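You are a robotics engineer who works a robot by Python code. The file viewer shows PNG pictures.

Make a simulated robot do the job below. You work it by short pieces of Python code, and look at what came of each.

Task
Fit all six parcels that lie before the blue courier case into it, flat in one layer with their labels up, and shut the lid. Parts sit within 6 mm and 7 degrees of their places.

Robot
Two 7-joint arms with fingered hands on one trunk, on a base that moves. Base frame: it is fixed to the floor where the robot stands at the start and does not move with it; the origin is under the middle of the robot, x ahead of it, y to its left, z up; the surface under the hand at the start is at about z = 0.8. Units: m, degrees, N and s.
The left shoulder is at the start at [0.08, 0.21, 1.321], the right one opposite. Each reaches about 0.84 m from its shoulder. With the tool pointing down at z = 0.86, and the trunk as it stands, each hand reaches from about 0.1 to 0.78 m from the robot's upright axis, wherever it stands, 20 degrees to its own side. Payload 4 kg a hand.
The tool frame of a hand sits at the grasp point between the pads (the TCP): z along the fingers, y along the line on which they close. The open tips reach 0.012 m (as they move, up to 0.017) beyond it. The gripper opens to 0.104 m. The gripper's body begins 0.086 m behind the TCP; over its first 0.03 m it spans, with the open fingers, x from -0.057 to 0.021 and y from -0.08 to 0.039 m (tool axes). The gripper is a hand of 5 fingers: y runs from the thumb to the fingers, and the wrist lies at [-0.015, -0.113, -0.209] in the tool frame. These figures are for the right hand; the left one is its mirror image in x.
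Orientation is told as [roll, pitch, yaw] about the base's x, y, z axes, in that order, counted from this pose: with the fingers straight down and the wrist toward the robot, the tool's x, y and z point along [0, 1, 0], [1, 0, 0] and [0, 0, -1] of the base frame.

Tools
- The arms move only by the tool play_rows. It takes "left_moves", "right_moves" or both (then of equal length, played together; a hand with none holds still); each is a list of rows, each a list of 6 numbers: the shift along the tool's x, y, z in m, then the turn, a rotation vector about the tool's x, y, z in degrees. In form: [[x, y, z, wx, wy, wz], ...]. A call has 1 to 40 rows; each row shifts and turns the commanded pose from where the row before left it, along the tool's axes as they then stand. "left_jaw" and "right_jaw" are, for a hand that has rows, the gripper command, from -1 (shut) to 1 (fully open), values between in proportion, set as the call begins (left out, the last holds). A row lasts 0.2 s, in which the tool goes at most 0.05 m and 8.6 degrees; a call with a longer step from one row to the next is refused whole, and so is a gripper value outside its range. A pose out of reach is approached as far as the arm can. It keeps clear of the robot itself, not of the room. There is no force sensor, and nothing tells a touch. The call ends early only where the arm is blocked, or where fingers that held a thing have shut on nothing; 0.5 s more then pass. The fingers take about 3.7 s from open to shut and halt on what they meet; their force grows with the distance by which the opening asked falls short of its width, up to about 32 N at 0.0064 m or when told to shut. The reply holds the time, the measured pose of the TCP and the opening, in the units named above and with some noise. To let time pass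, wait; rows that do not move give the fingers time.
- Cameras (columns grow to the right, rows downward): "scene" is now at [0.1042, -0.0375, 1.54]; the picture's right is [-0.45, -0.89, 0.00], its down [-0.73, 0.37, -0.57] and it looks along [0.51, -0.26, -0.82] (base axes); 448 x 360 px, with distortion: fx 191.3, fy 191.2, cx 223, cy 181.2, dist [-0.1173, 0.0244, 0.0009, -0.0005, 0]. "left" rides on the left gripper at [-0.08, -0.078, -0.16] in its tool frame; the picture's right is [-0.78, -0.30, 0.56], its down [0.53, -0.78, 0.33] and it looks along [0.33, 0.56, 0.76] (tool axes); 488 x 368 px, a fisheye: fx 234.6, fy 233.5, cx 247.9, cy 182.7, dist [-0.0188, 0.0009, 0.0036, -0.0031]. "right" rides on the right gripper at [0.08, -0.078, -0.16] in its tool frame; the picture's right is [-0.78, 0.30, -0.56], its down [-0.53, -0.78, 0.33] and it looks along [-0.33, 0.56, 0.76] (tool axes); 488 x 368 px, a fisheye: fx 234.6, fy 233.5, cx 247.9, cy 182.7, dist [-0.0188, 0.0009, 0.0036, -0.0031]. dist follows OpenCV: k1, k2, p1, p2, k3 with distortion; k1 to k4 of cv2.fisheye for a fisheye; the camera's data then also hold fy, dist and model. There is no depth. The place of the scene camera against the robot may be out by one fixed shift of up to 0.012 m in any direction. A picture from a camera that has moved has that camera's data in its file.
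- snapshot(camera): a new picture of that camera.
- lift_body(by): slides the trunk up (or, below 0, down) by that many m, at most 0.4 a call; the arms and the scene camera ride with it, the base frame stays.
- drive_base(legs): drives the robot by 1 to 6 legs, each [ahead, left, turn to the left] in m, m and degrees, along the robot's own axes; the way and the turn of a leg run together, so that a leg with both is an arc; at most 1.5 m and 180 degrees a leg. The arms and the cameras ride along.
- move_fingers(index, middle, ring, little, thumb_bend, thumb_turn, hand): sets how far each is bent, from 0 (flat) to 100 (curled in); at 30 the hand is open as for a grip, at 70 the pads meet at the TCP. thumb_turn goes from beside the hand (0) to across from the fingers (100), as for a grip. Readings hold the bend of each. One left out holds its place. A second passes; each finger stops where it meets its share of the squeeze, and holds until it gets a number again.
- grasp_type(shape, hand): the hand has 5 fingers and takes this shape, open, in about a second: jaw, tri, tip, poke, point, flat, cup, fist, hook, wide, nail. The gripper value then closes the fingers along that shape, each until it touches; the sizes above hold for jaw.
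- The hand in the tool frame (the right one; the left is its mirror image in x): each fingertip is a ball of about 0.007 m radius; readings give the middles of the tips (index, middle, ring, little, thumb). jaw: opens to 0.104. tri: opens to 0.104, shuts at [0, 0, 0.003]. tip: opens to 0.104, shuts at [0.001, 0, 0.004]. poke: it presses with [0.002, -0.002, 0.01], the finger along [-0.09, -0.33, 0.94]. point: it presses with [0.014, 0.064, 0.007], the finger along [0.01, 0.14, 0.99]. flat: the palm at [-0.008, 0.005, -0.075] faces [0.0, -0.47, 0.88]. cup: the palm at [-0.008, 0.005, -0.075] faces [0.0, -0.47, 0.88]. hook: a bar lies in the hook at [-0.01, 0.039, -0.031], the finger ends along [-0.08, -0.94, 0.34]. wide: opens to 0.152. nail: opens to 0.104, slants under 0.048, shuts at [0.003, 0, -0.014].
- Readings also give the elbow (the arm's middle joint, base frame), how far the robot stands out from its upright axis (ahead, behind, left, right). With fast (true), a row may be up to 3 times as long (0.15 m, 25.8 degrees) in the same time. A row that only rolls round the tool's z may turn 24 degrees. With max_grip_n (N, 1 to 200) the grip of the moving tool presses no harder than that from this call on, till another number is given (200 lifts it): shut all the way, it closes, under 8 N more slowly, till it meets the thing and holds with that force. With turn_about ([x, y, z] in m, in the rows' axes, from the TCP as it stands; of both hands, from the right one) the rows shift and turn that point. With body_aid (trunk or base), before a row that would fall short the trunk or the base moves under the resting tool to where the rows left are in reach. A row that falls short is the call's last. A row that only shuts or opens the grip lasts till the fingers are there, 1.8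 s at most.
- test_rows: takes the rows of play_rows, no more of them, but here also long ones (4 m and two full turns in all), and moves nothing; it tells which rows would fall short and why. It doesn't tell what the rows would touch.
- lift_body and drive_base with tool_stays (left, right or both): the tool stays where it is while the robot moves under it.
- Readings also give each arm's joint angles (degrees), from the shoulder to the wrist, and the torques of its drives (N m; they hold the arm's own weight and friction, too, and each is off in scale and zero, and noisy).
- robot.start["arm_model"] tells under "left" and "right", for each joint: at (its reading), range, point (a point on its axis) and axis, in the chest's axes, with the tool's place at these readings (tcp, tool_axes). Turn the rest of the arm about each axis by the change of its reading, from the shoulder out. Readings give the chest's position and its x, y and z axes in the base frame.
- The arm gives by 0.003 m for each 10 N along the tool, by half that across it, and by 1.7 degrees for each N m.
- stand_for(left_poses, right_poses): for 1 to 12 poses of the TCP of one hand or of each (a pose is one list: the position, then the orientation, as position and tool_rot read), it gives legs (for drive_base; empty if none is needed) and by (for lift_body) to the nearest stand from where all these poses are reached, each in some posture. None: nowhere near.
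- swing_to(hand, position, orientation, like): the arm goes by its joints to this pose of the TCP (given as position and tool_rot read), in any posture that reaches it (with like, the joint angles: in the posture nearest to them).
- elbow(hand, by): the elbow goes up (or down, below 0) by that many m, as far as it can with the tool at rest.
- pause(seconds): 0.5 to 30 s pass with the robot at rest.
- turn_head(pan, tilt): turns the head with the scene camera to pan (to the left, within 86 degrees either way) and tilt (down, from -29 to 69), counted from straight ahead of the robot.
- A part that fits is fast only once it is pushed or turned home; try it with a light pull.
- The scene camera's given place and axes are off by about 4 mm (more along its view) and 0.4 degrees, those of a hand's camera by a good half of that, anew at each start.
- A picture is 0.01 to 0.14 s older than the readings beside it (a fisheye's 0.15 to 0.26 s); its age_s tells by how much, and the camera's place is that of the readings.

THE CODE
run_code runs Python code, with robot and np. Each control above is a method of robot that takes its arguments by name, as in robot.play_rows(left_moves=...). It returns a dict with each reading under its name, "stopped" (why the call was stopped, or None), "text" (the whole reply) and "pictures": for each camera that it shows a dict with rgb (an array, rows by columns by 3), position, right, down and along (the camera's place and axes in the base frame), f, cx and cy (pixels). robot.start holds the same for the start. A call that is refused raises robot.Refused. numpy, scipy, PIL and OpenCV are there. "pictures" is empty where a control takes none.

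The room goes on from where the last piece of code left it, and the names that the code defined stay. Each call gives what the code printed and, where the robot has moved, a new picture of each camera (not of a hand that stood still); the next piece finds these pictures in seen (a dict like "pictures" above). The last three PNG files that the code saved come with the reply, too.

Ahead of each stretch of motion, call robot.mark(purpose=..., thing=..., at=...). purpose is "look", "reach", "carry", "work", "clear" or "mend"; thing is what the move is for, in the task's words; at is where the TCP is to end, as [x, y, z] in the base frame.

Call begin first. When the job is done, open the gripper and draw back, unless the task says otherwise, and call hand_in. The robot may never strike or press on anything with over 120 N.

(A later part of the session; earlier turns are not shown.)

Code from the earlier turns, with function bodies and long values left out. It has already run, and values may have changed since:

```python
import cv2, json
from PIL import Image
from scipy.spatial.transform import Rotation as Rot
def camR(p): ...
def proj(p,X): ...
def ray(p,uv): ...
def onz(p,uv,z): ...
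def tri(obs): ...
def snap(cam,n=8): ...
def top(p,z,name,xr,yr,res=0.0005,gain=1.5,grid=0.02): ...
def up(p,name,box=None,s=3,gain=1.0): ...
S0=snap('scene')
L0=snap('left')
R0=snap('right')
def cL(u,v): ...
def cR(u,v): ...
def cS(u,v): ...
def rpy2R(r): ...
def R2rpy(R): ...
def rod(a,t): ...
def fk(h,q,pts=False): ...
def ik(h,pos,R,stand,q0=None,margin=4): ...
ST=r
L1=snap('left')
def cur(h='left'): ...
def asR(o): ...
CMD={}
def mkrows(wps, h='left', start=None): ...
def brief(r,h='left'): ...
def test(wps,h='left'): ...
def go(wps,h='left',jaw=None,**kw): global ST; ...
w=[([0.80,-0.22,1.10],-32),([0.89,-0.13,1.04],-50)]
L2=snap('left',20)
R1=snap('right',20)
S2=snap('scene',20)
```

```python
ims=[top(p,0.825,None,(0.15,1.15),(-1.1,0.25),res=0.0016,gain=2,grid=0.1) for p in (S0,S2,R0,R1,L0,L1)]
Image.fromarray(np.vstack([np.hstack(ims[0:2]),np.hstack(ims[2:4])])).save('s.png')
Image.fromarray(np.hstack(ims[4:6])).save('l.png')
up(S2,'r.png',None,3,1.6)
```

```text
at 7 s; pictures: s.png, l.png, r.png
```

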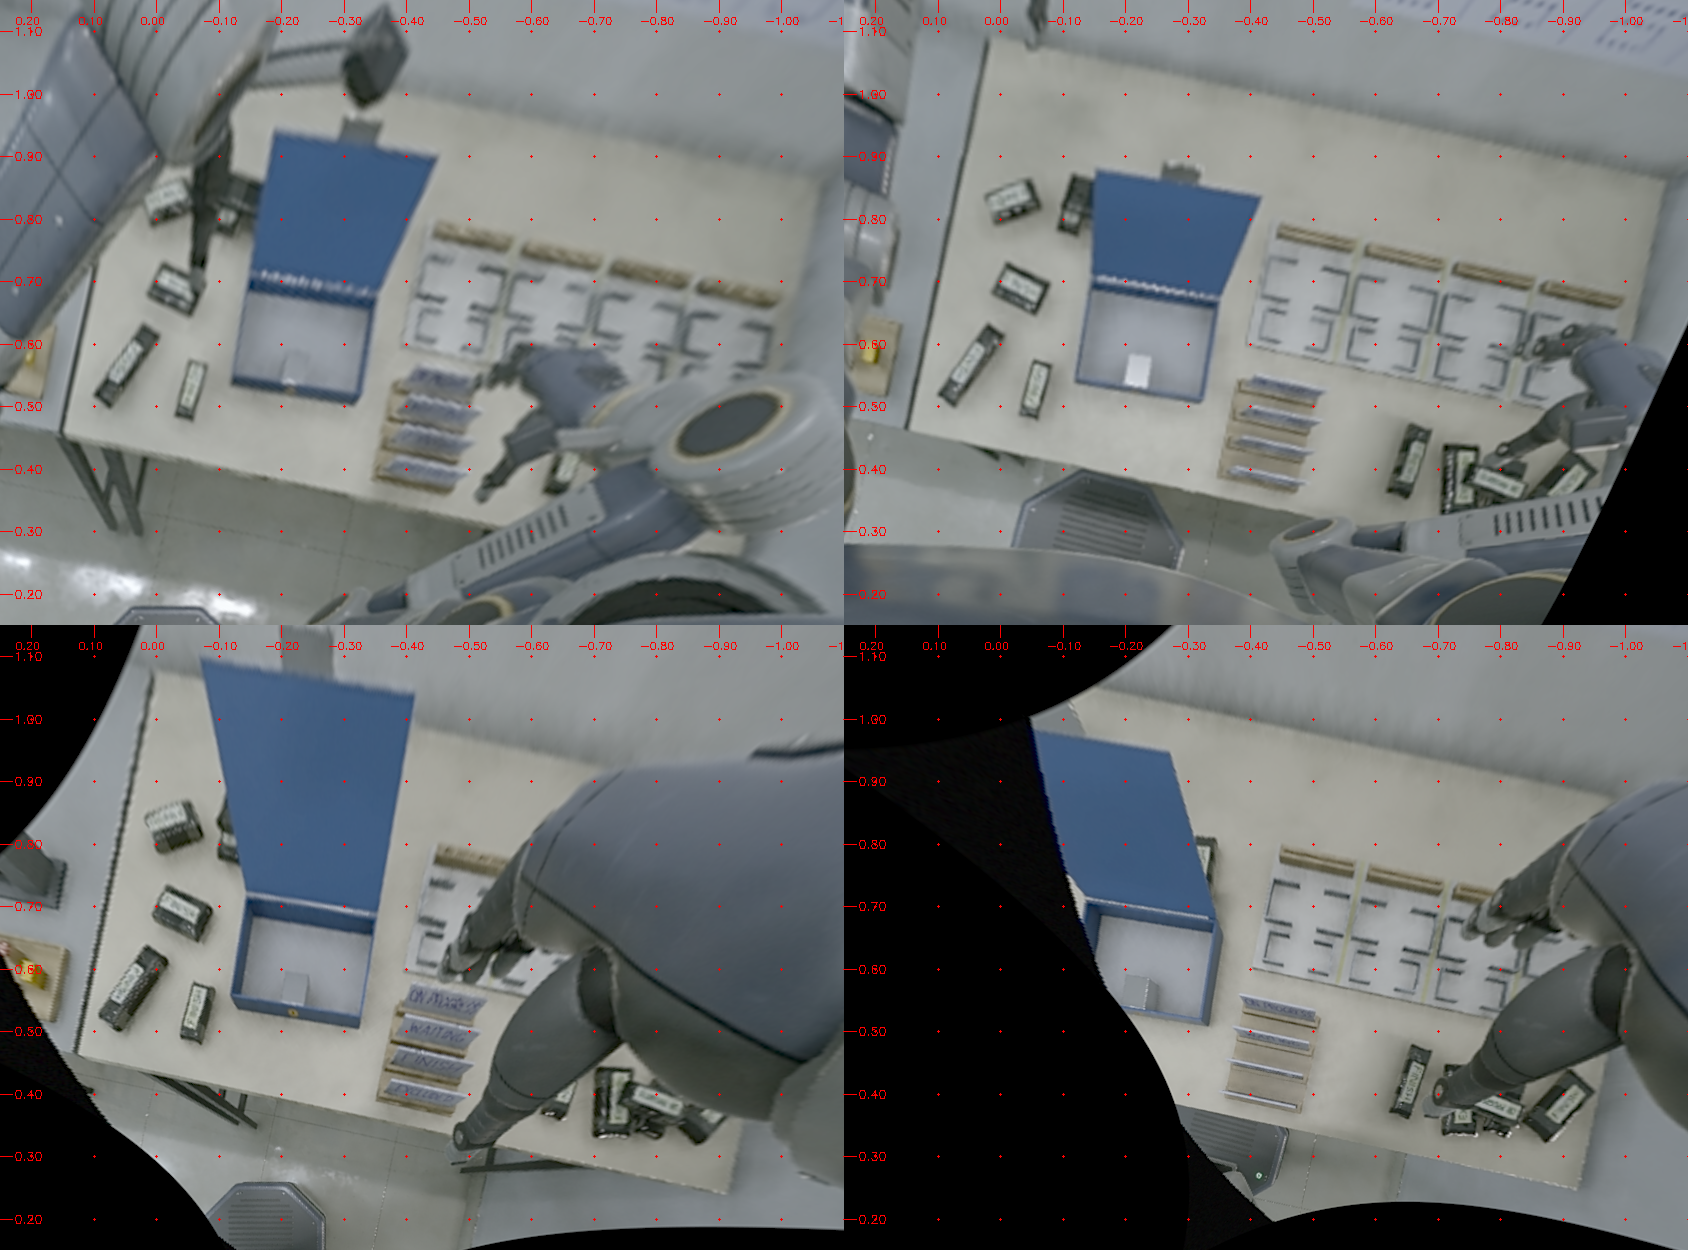

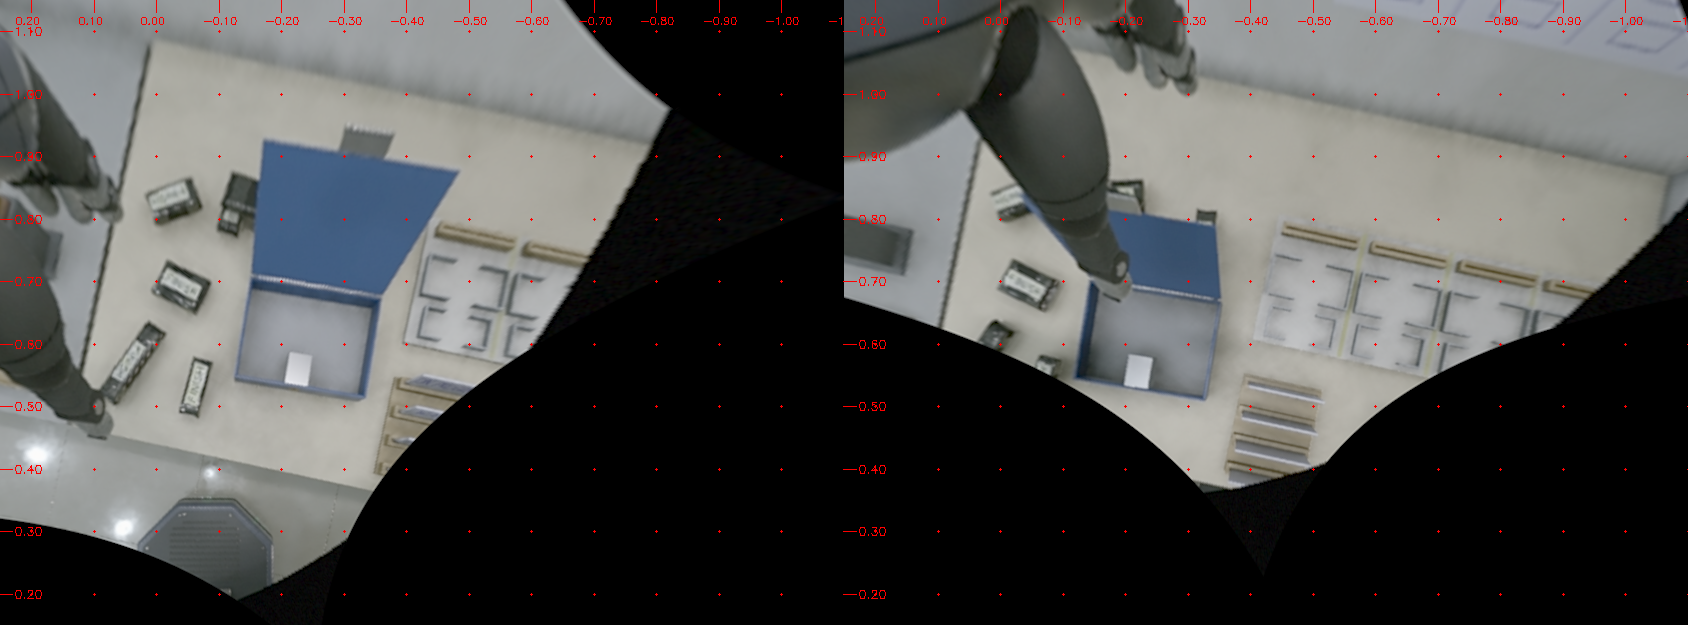

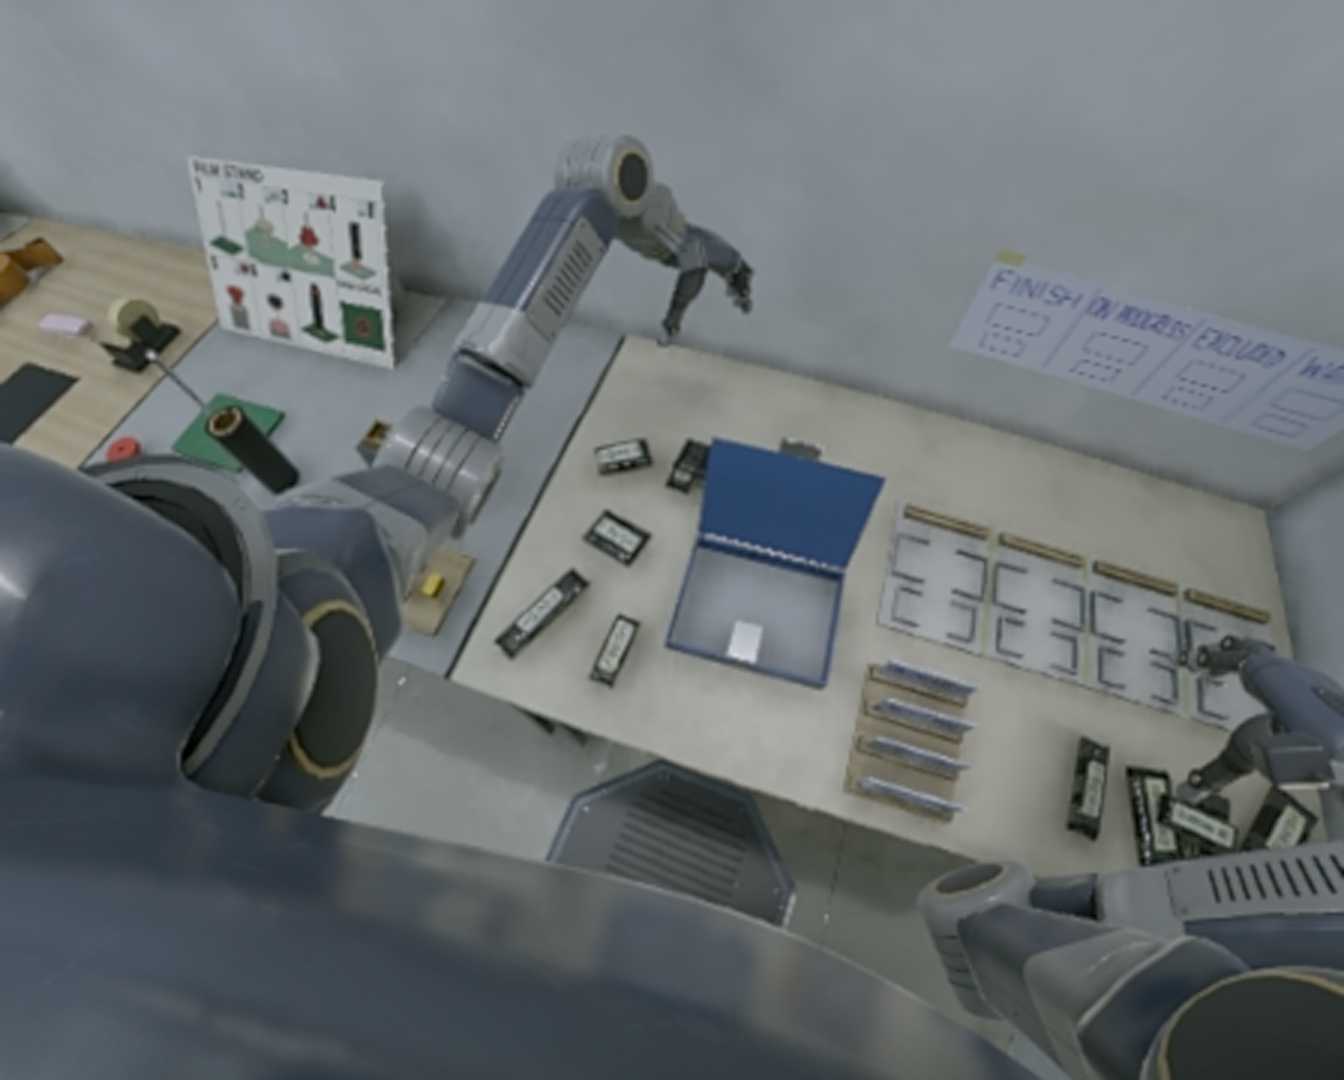

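```python
def ltop(p,c,ang,z,hw=(0.08,0.045),res=0.0003,gain=1.8,ticks=True):
    # local top view: columns along direction ang, rows: +left of that direction at the top
    a=np.radians(ang);e1=np.array([np.cos(a),np.sin(a),0]);e2=np.array([-np.sin(a),np.cos(a),0])
    s=np.arange(-hw[0],hw[0]+1e-9,res);t=np.arange(hw[1],-hw[1]-1e-9,-res)
    X=np.array([c[0],c[1],z])+s[None,:,None]*e1+t[:,None,None]*e2
    uv=proj(p,X).astype(np.float32)
    im=cv2.remap(p['rgb'].astype(np.float32),uv[...,0],uv[...,1],cv2.INTER_CUBIC)
    if gain is None: return im,X
    im=np.ascontiguousarray(np.clip(255*(np.clip(im,0,255)/255.)**(1/gain),0,255).astype(np.uint8))
    if ticks:
        for u in np.arange(-np.floor(hw[0]*100),hw[0]*100+.01):
            for v in np.arange(-np.floor(hw[1]*100),hw[1]*100+.01):
                cv2.circle(im,(int(round((u/100+hw[0])/res)),int(round((hw[1]-v/100)/res))),2 if (u%5==0 and v%5==0) else 1,(255,0,0) if (u or v) else (0,255,0),-1)
    return im
PC={'A':([.568,.04],-35),'B':([.53,-.061],-15),'C':([.695,-.04],62),'D':([.828,-.028],-69),'H':([.765,-.312],-7),'I':([.418,-.65],-18),'J':([.38,-.88],-42)}
views={'A':['L0','R0','S2'],'B':['L0','R0','S2'],'C':['L0','R0','L2'],'D':['L0','R0','L2'],'H':['L1','R1','L2'],'I':['R1','R0','S2'],'J':['R1','R0','S2']}
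rows=[]
for k,(c,a) in PC.items():
    rr=[]
    for v in views[k]:
        im=ltop(globals()[v],c,a,0.83);cv2.putText(im,k+' '+v,(5,20),0,0.7,(255,255,0),2);rr.append(im)
    rows.append(np.hstack(rr))
Image.fromarray(np.vstack(rows[:4])).save('l.png');Image.fromarray(np.vstack(rows[4:])).save('r.png')
ims=[top(p,0.825,None,(0.3,1.4),(0,1.1),res=0.0018,gain=2,grid=0.1) for p in (S0,S2,R0,L0)]
Image.fromarray(np.vstack([np.hstack(ims[0:2]),np.hstack(ims[2:4])])).save('s.png')
```

```text
at 7 s; pictures: l.png, r.png, s.png
```

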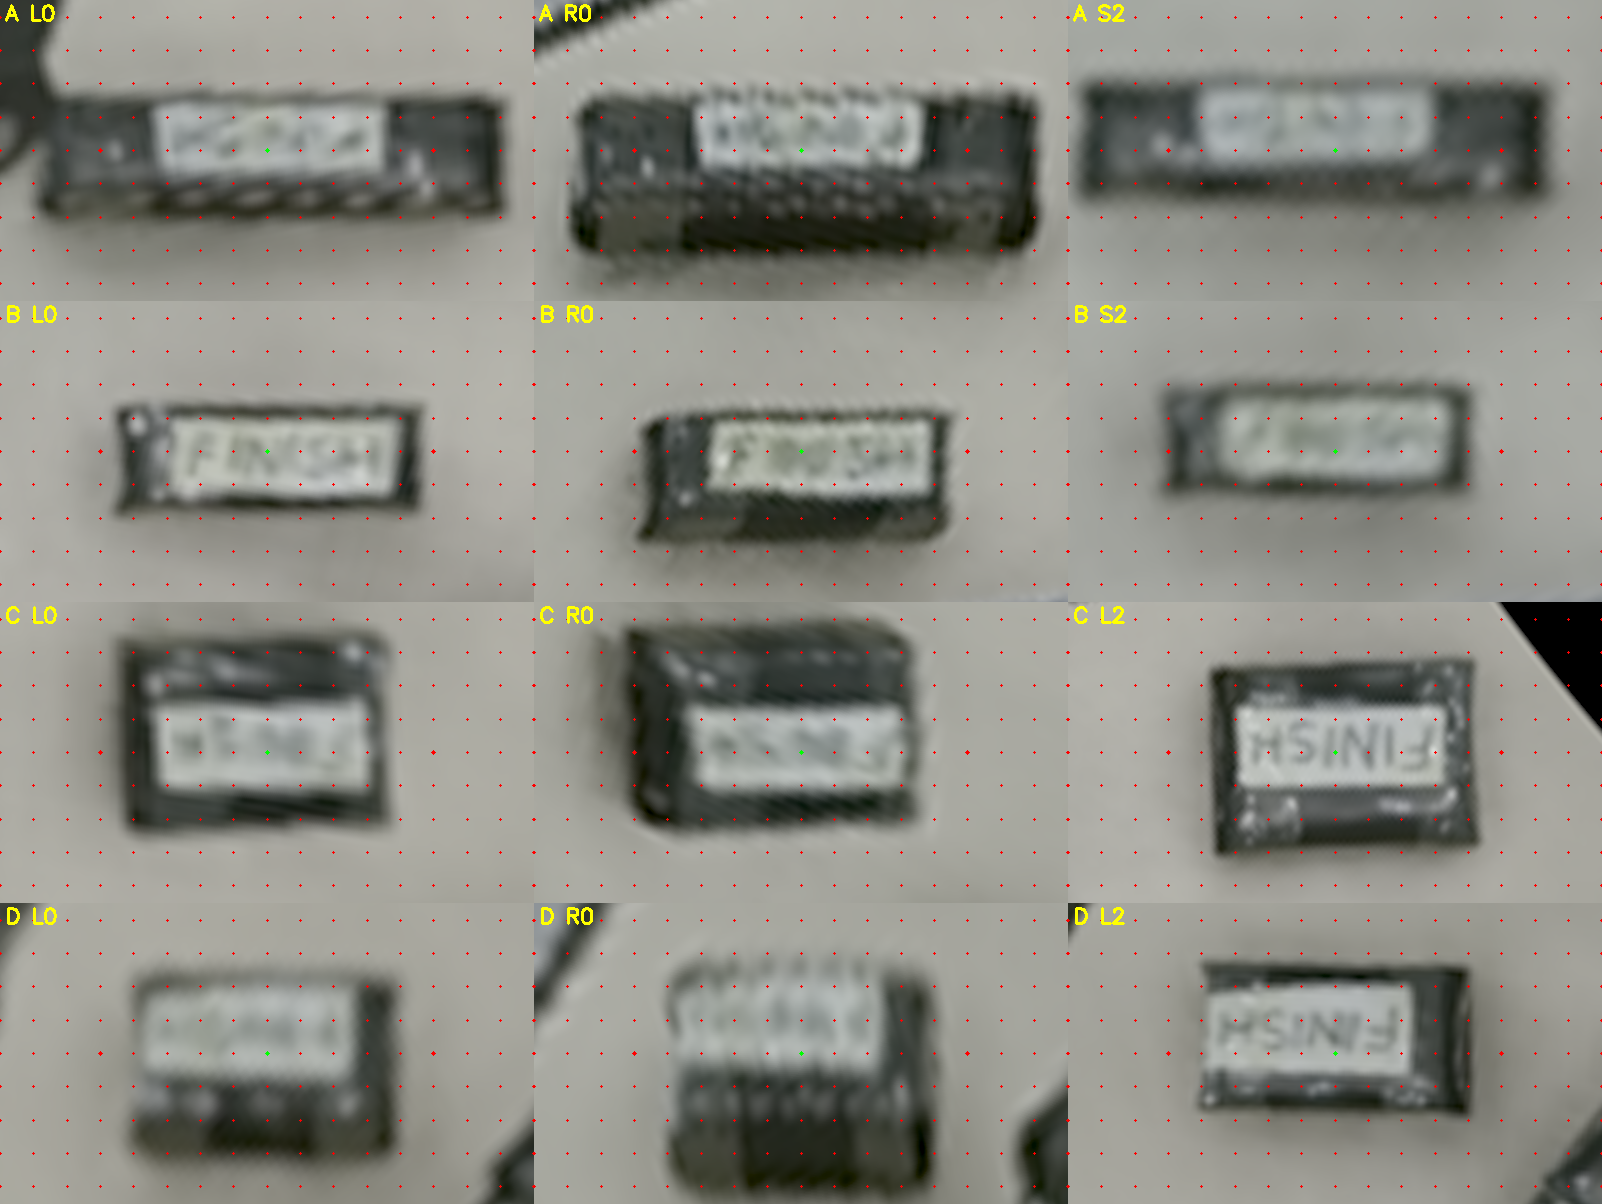

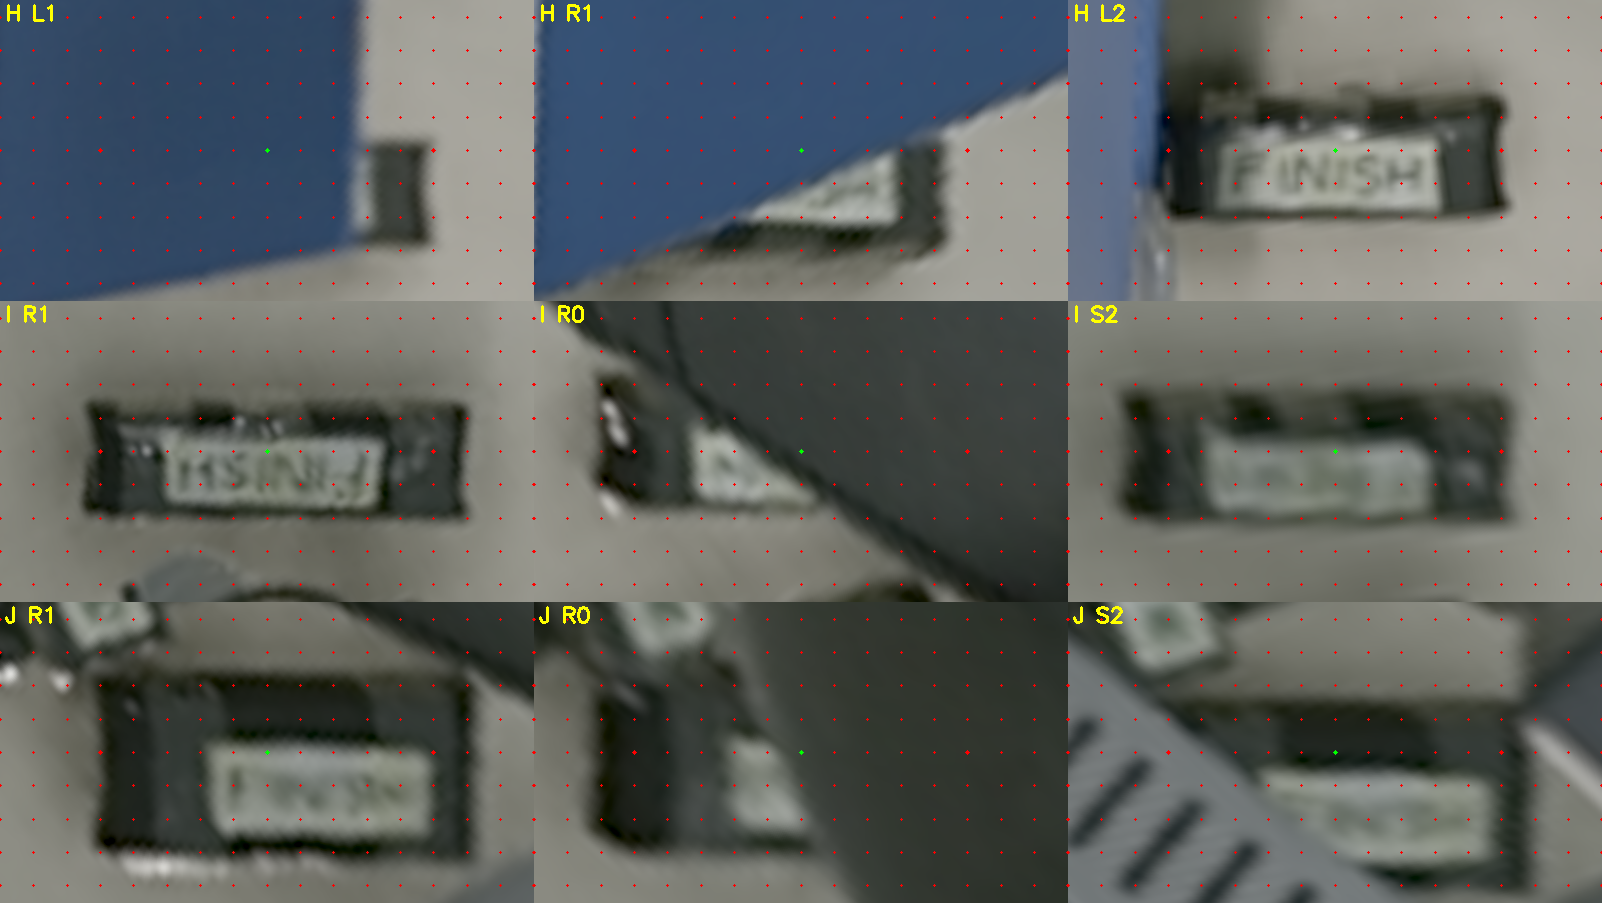

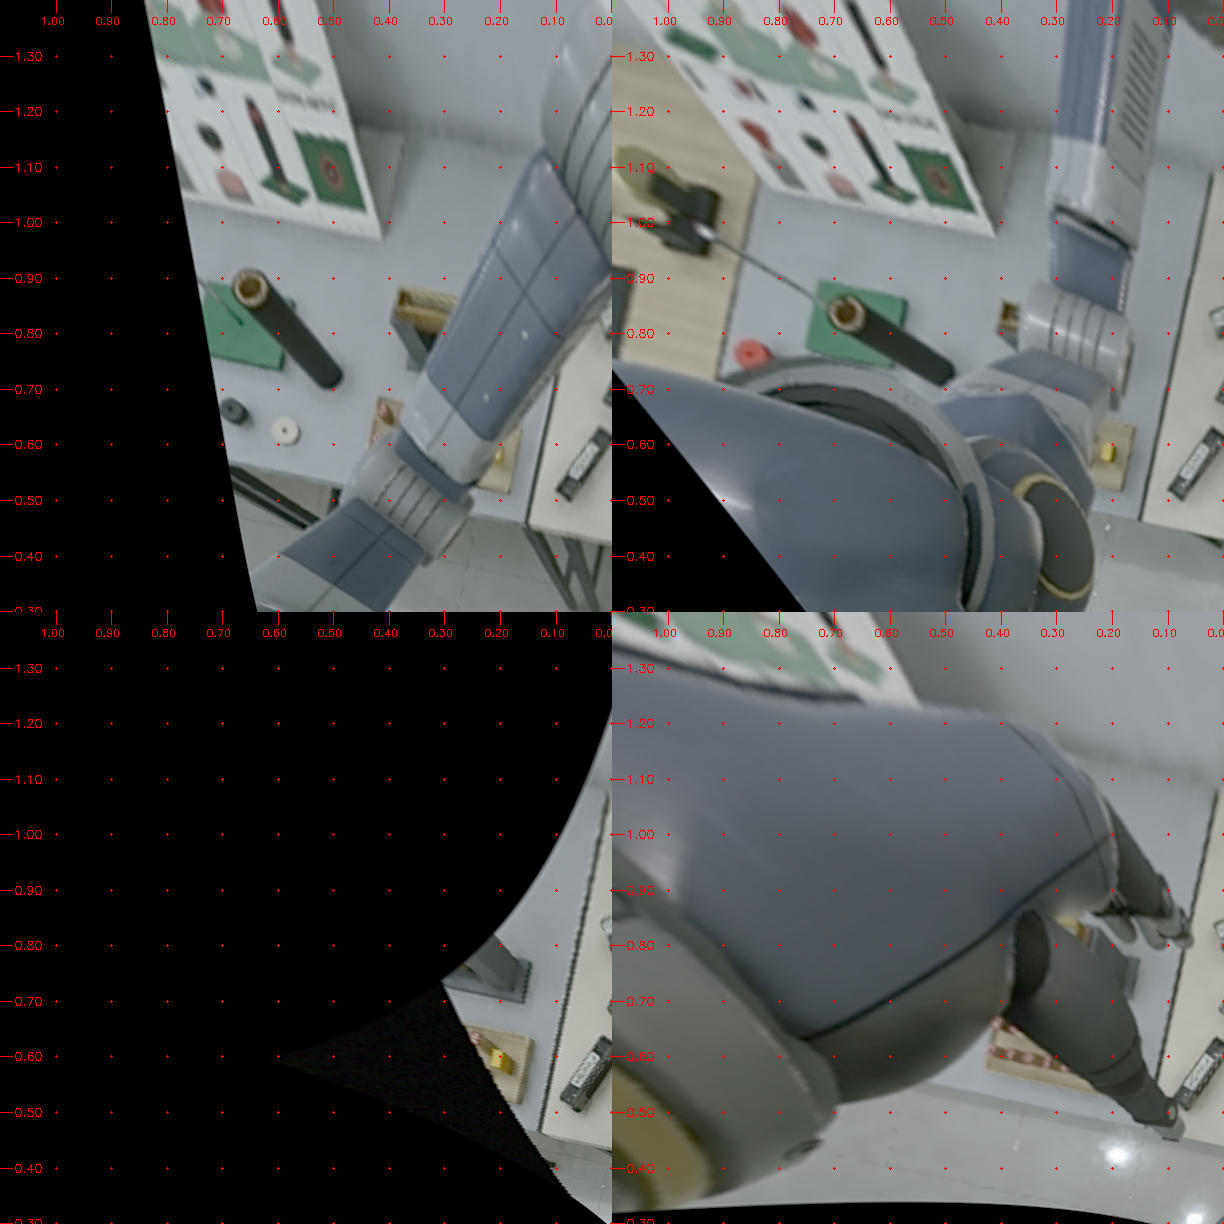

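```python
pcs={'A':(12,3),'B':(8,3),'C':(7,5),'D':(7,4),'H':(9,3),'I':(10,3)}
def solve(g,left):
    if not left: yield g.copy(); return
    r,c=np.argwhere(g=='.')[0]
    for k in left:
        for h,w_ in {pcs[k],pcs[k][::-1]}:
            if r+h<=12 and c+w_<=16 and (g[r:r+h,c:c+w_]=='.').all():
                g[r:r+h,c:c+w_]=k
                yield from solve(g,[a for a in left if a!=k])
                g[r:r+h,c:c+w_]='.'
g=np.full((12,16),'.');g[0:4,6:9]='#'
for s in solve(g,list(pcs)): print('\n'.join(''.join(x) for x in s[::-1]),'\n')
up(L0,'l.png',(320,100,455,225),9,1.8)
up(R0,'r.png',(112,55,242,175),9,1.8)
a=up(R1,None,(0,55,100,175),7,1.8);b=up(L1,None,(260,243,395,363),7,1.8)
Image.fromarray(np.hstack([a,b])).save('s.png')
```

```text
AAAIIIIIIIIIIBBB
AAAIIIIIIIIIIBBB
AAAIIIIIIIIIIBBB
AAAHHHCCCCCCCBBB
AAAHHHCCCCCCCBBB
AAAHHHCCCCCCCBBB
AAAHHHCCCCCCCBBB
AAAHHHCCCCCCCBBB
AAAHHH###DDDDDDD
AAAHHH###DDDDDDD
AAAHHH###DDDDDDD
AAAHHH###DDDDDDD
at 7 s; pictures: l.png, r.png, s.png
```

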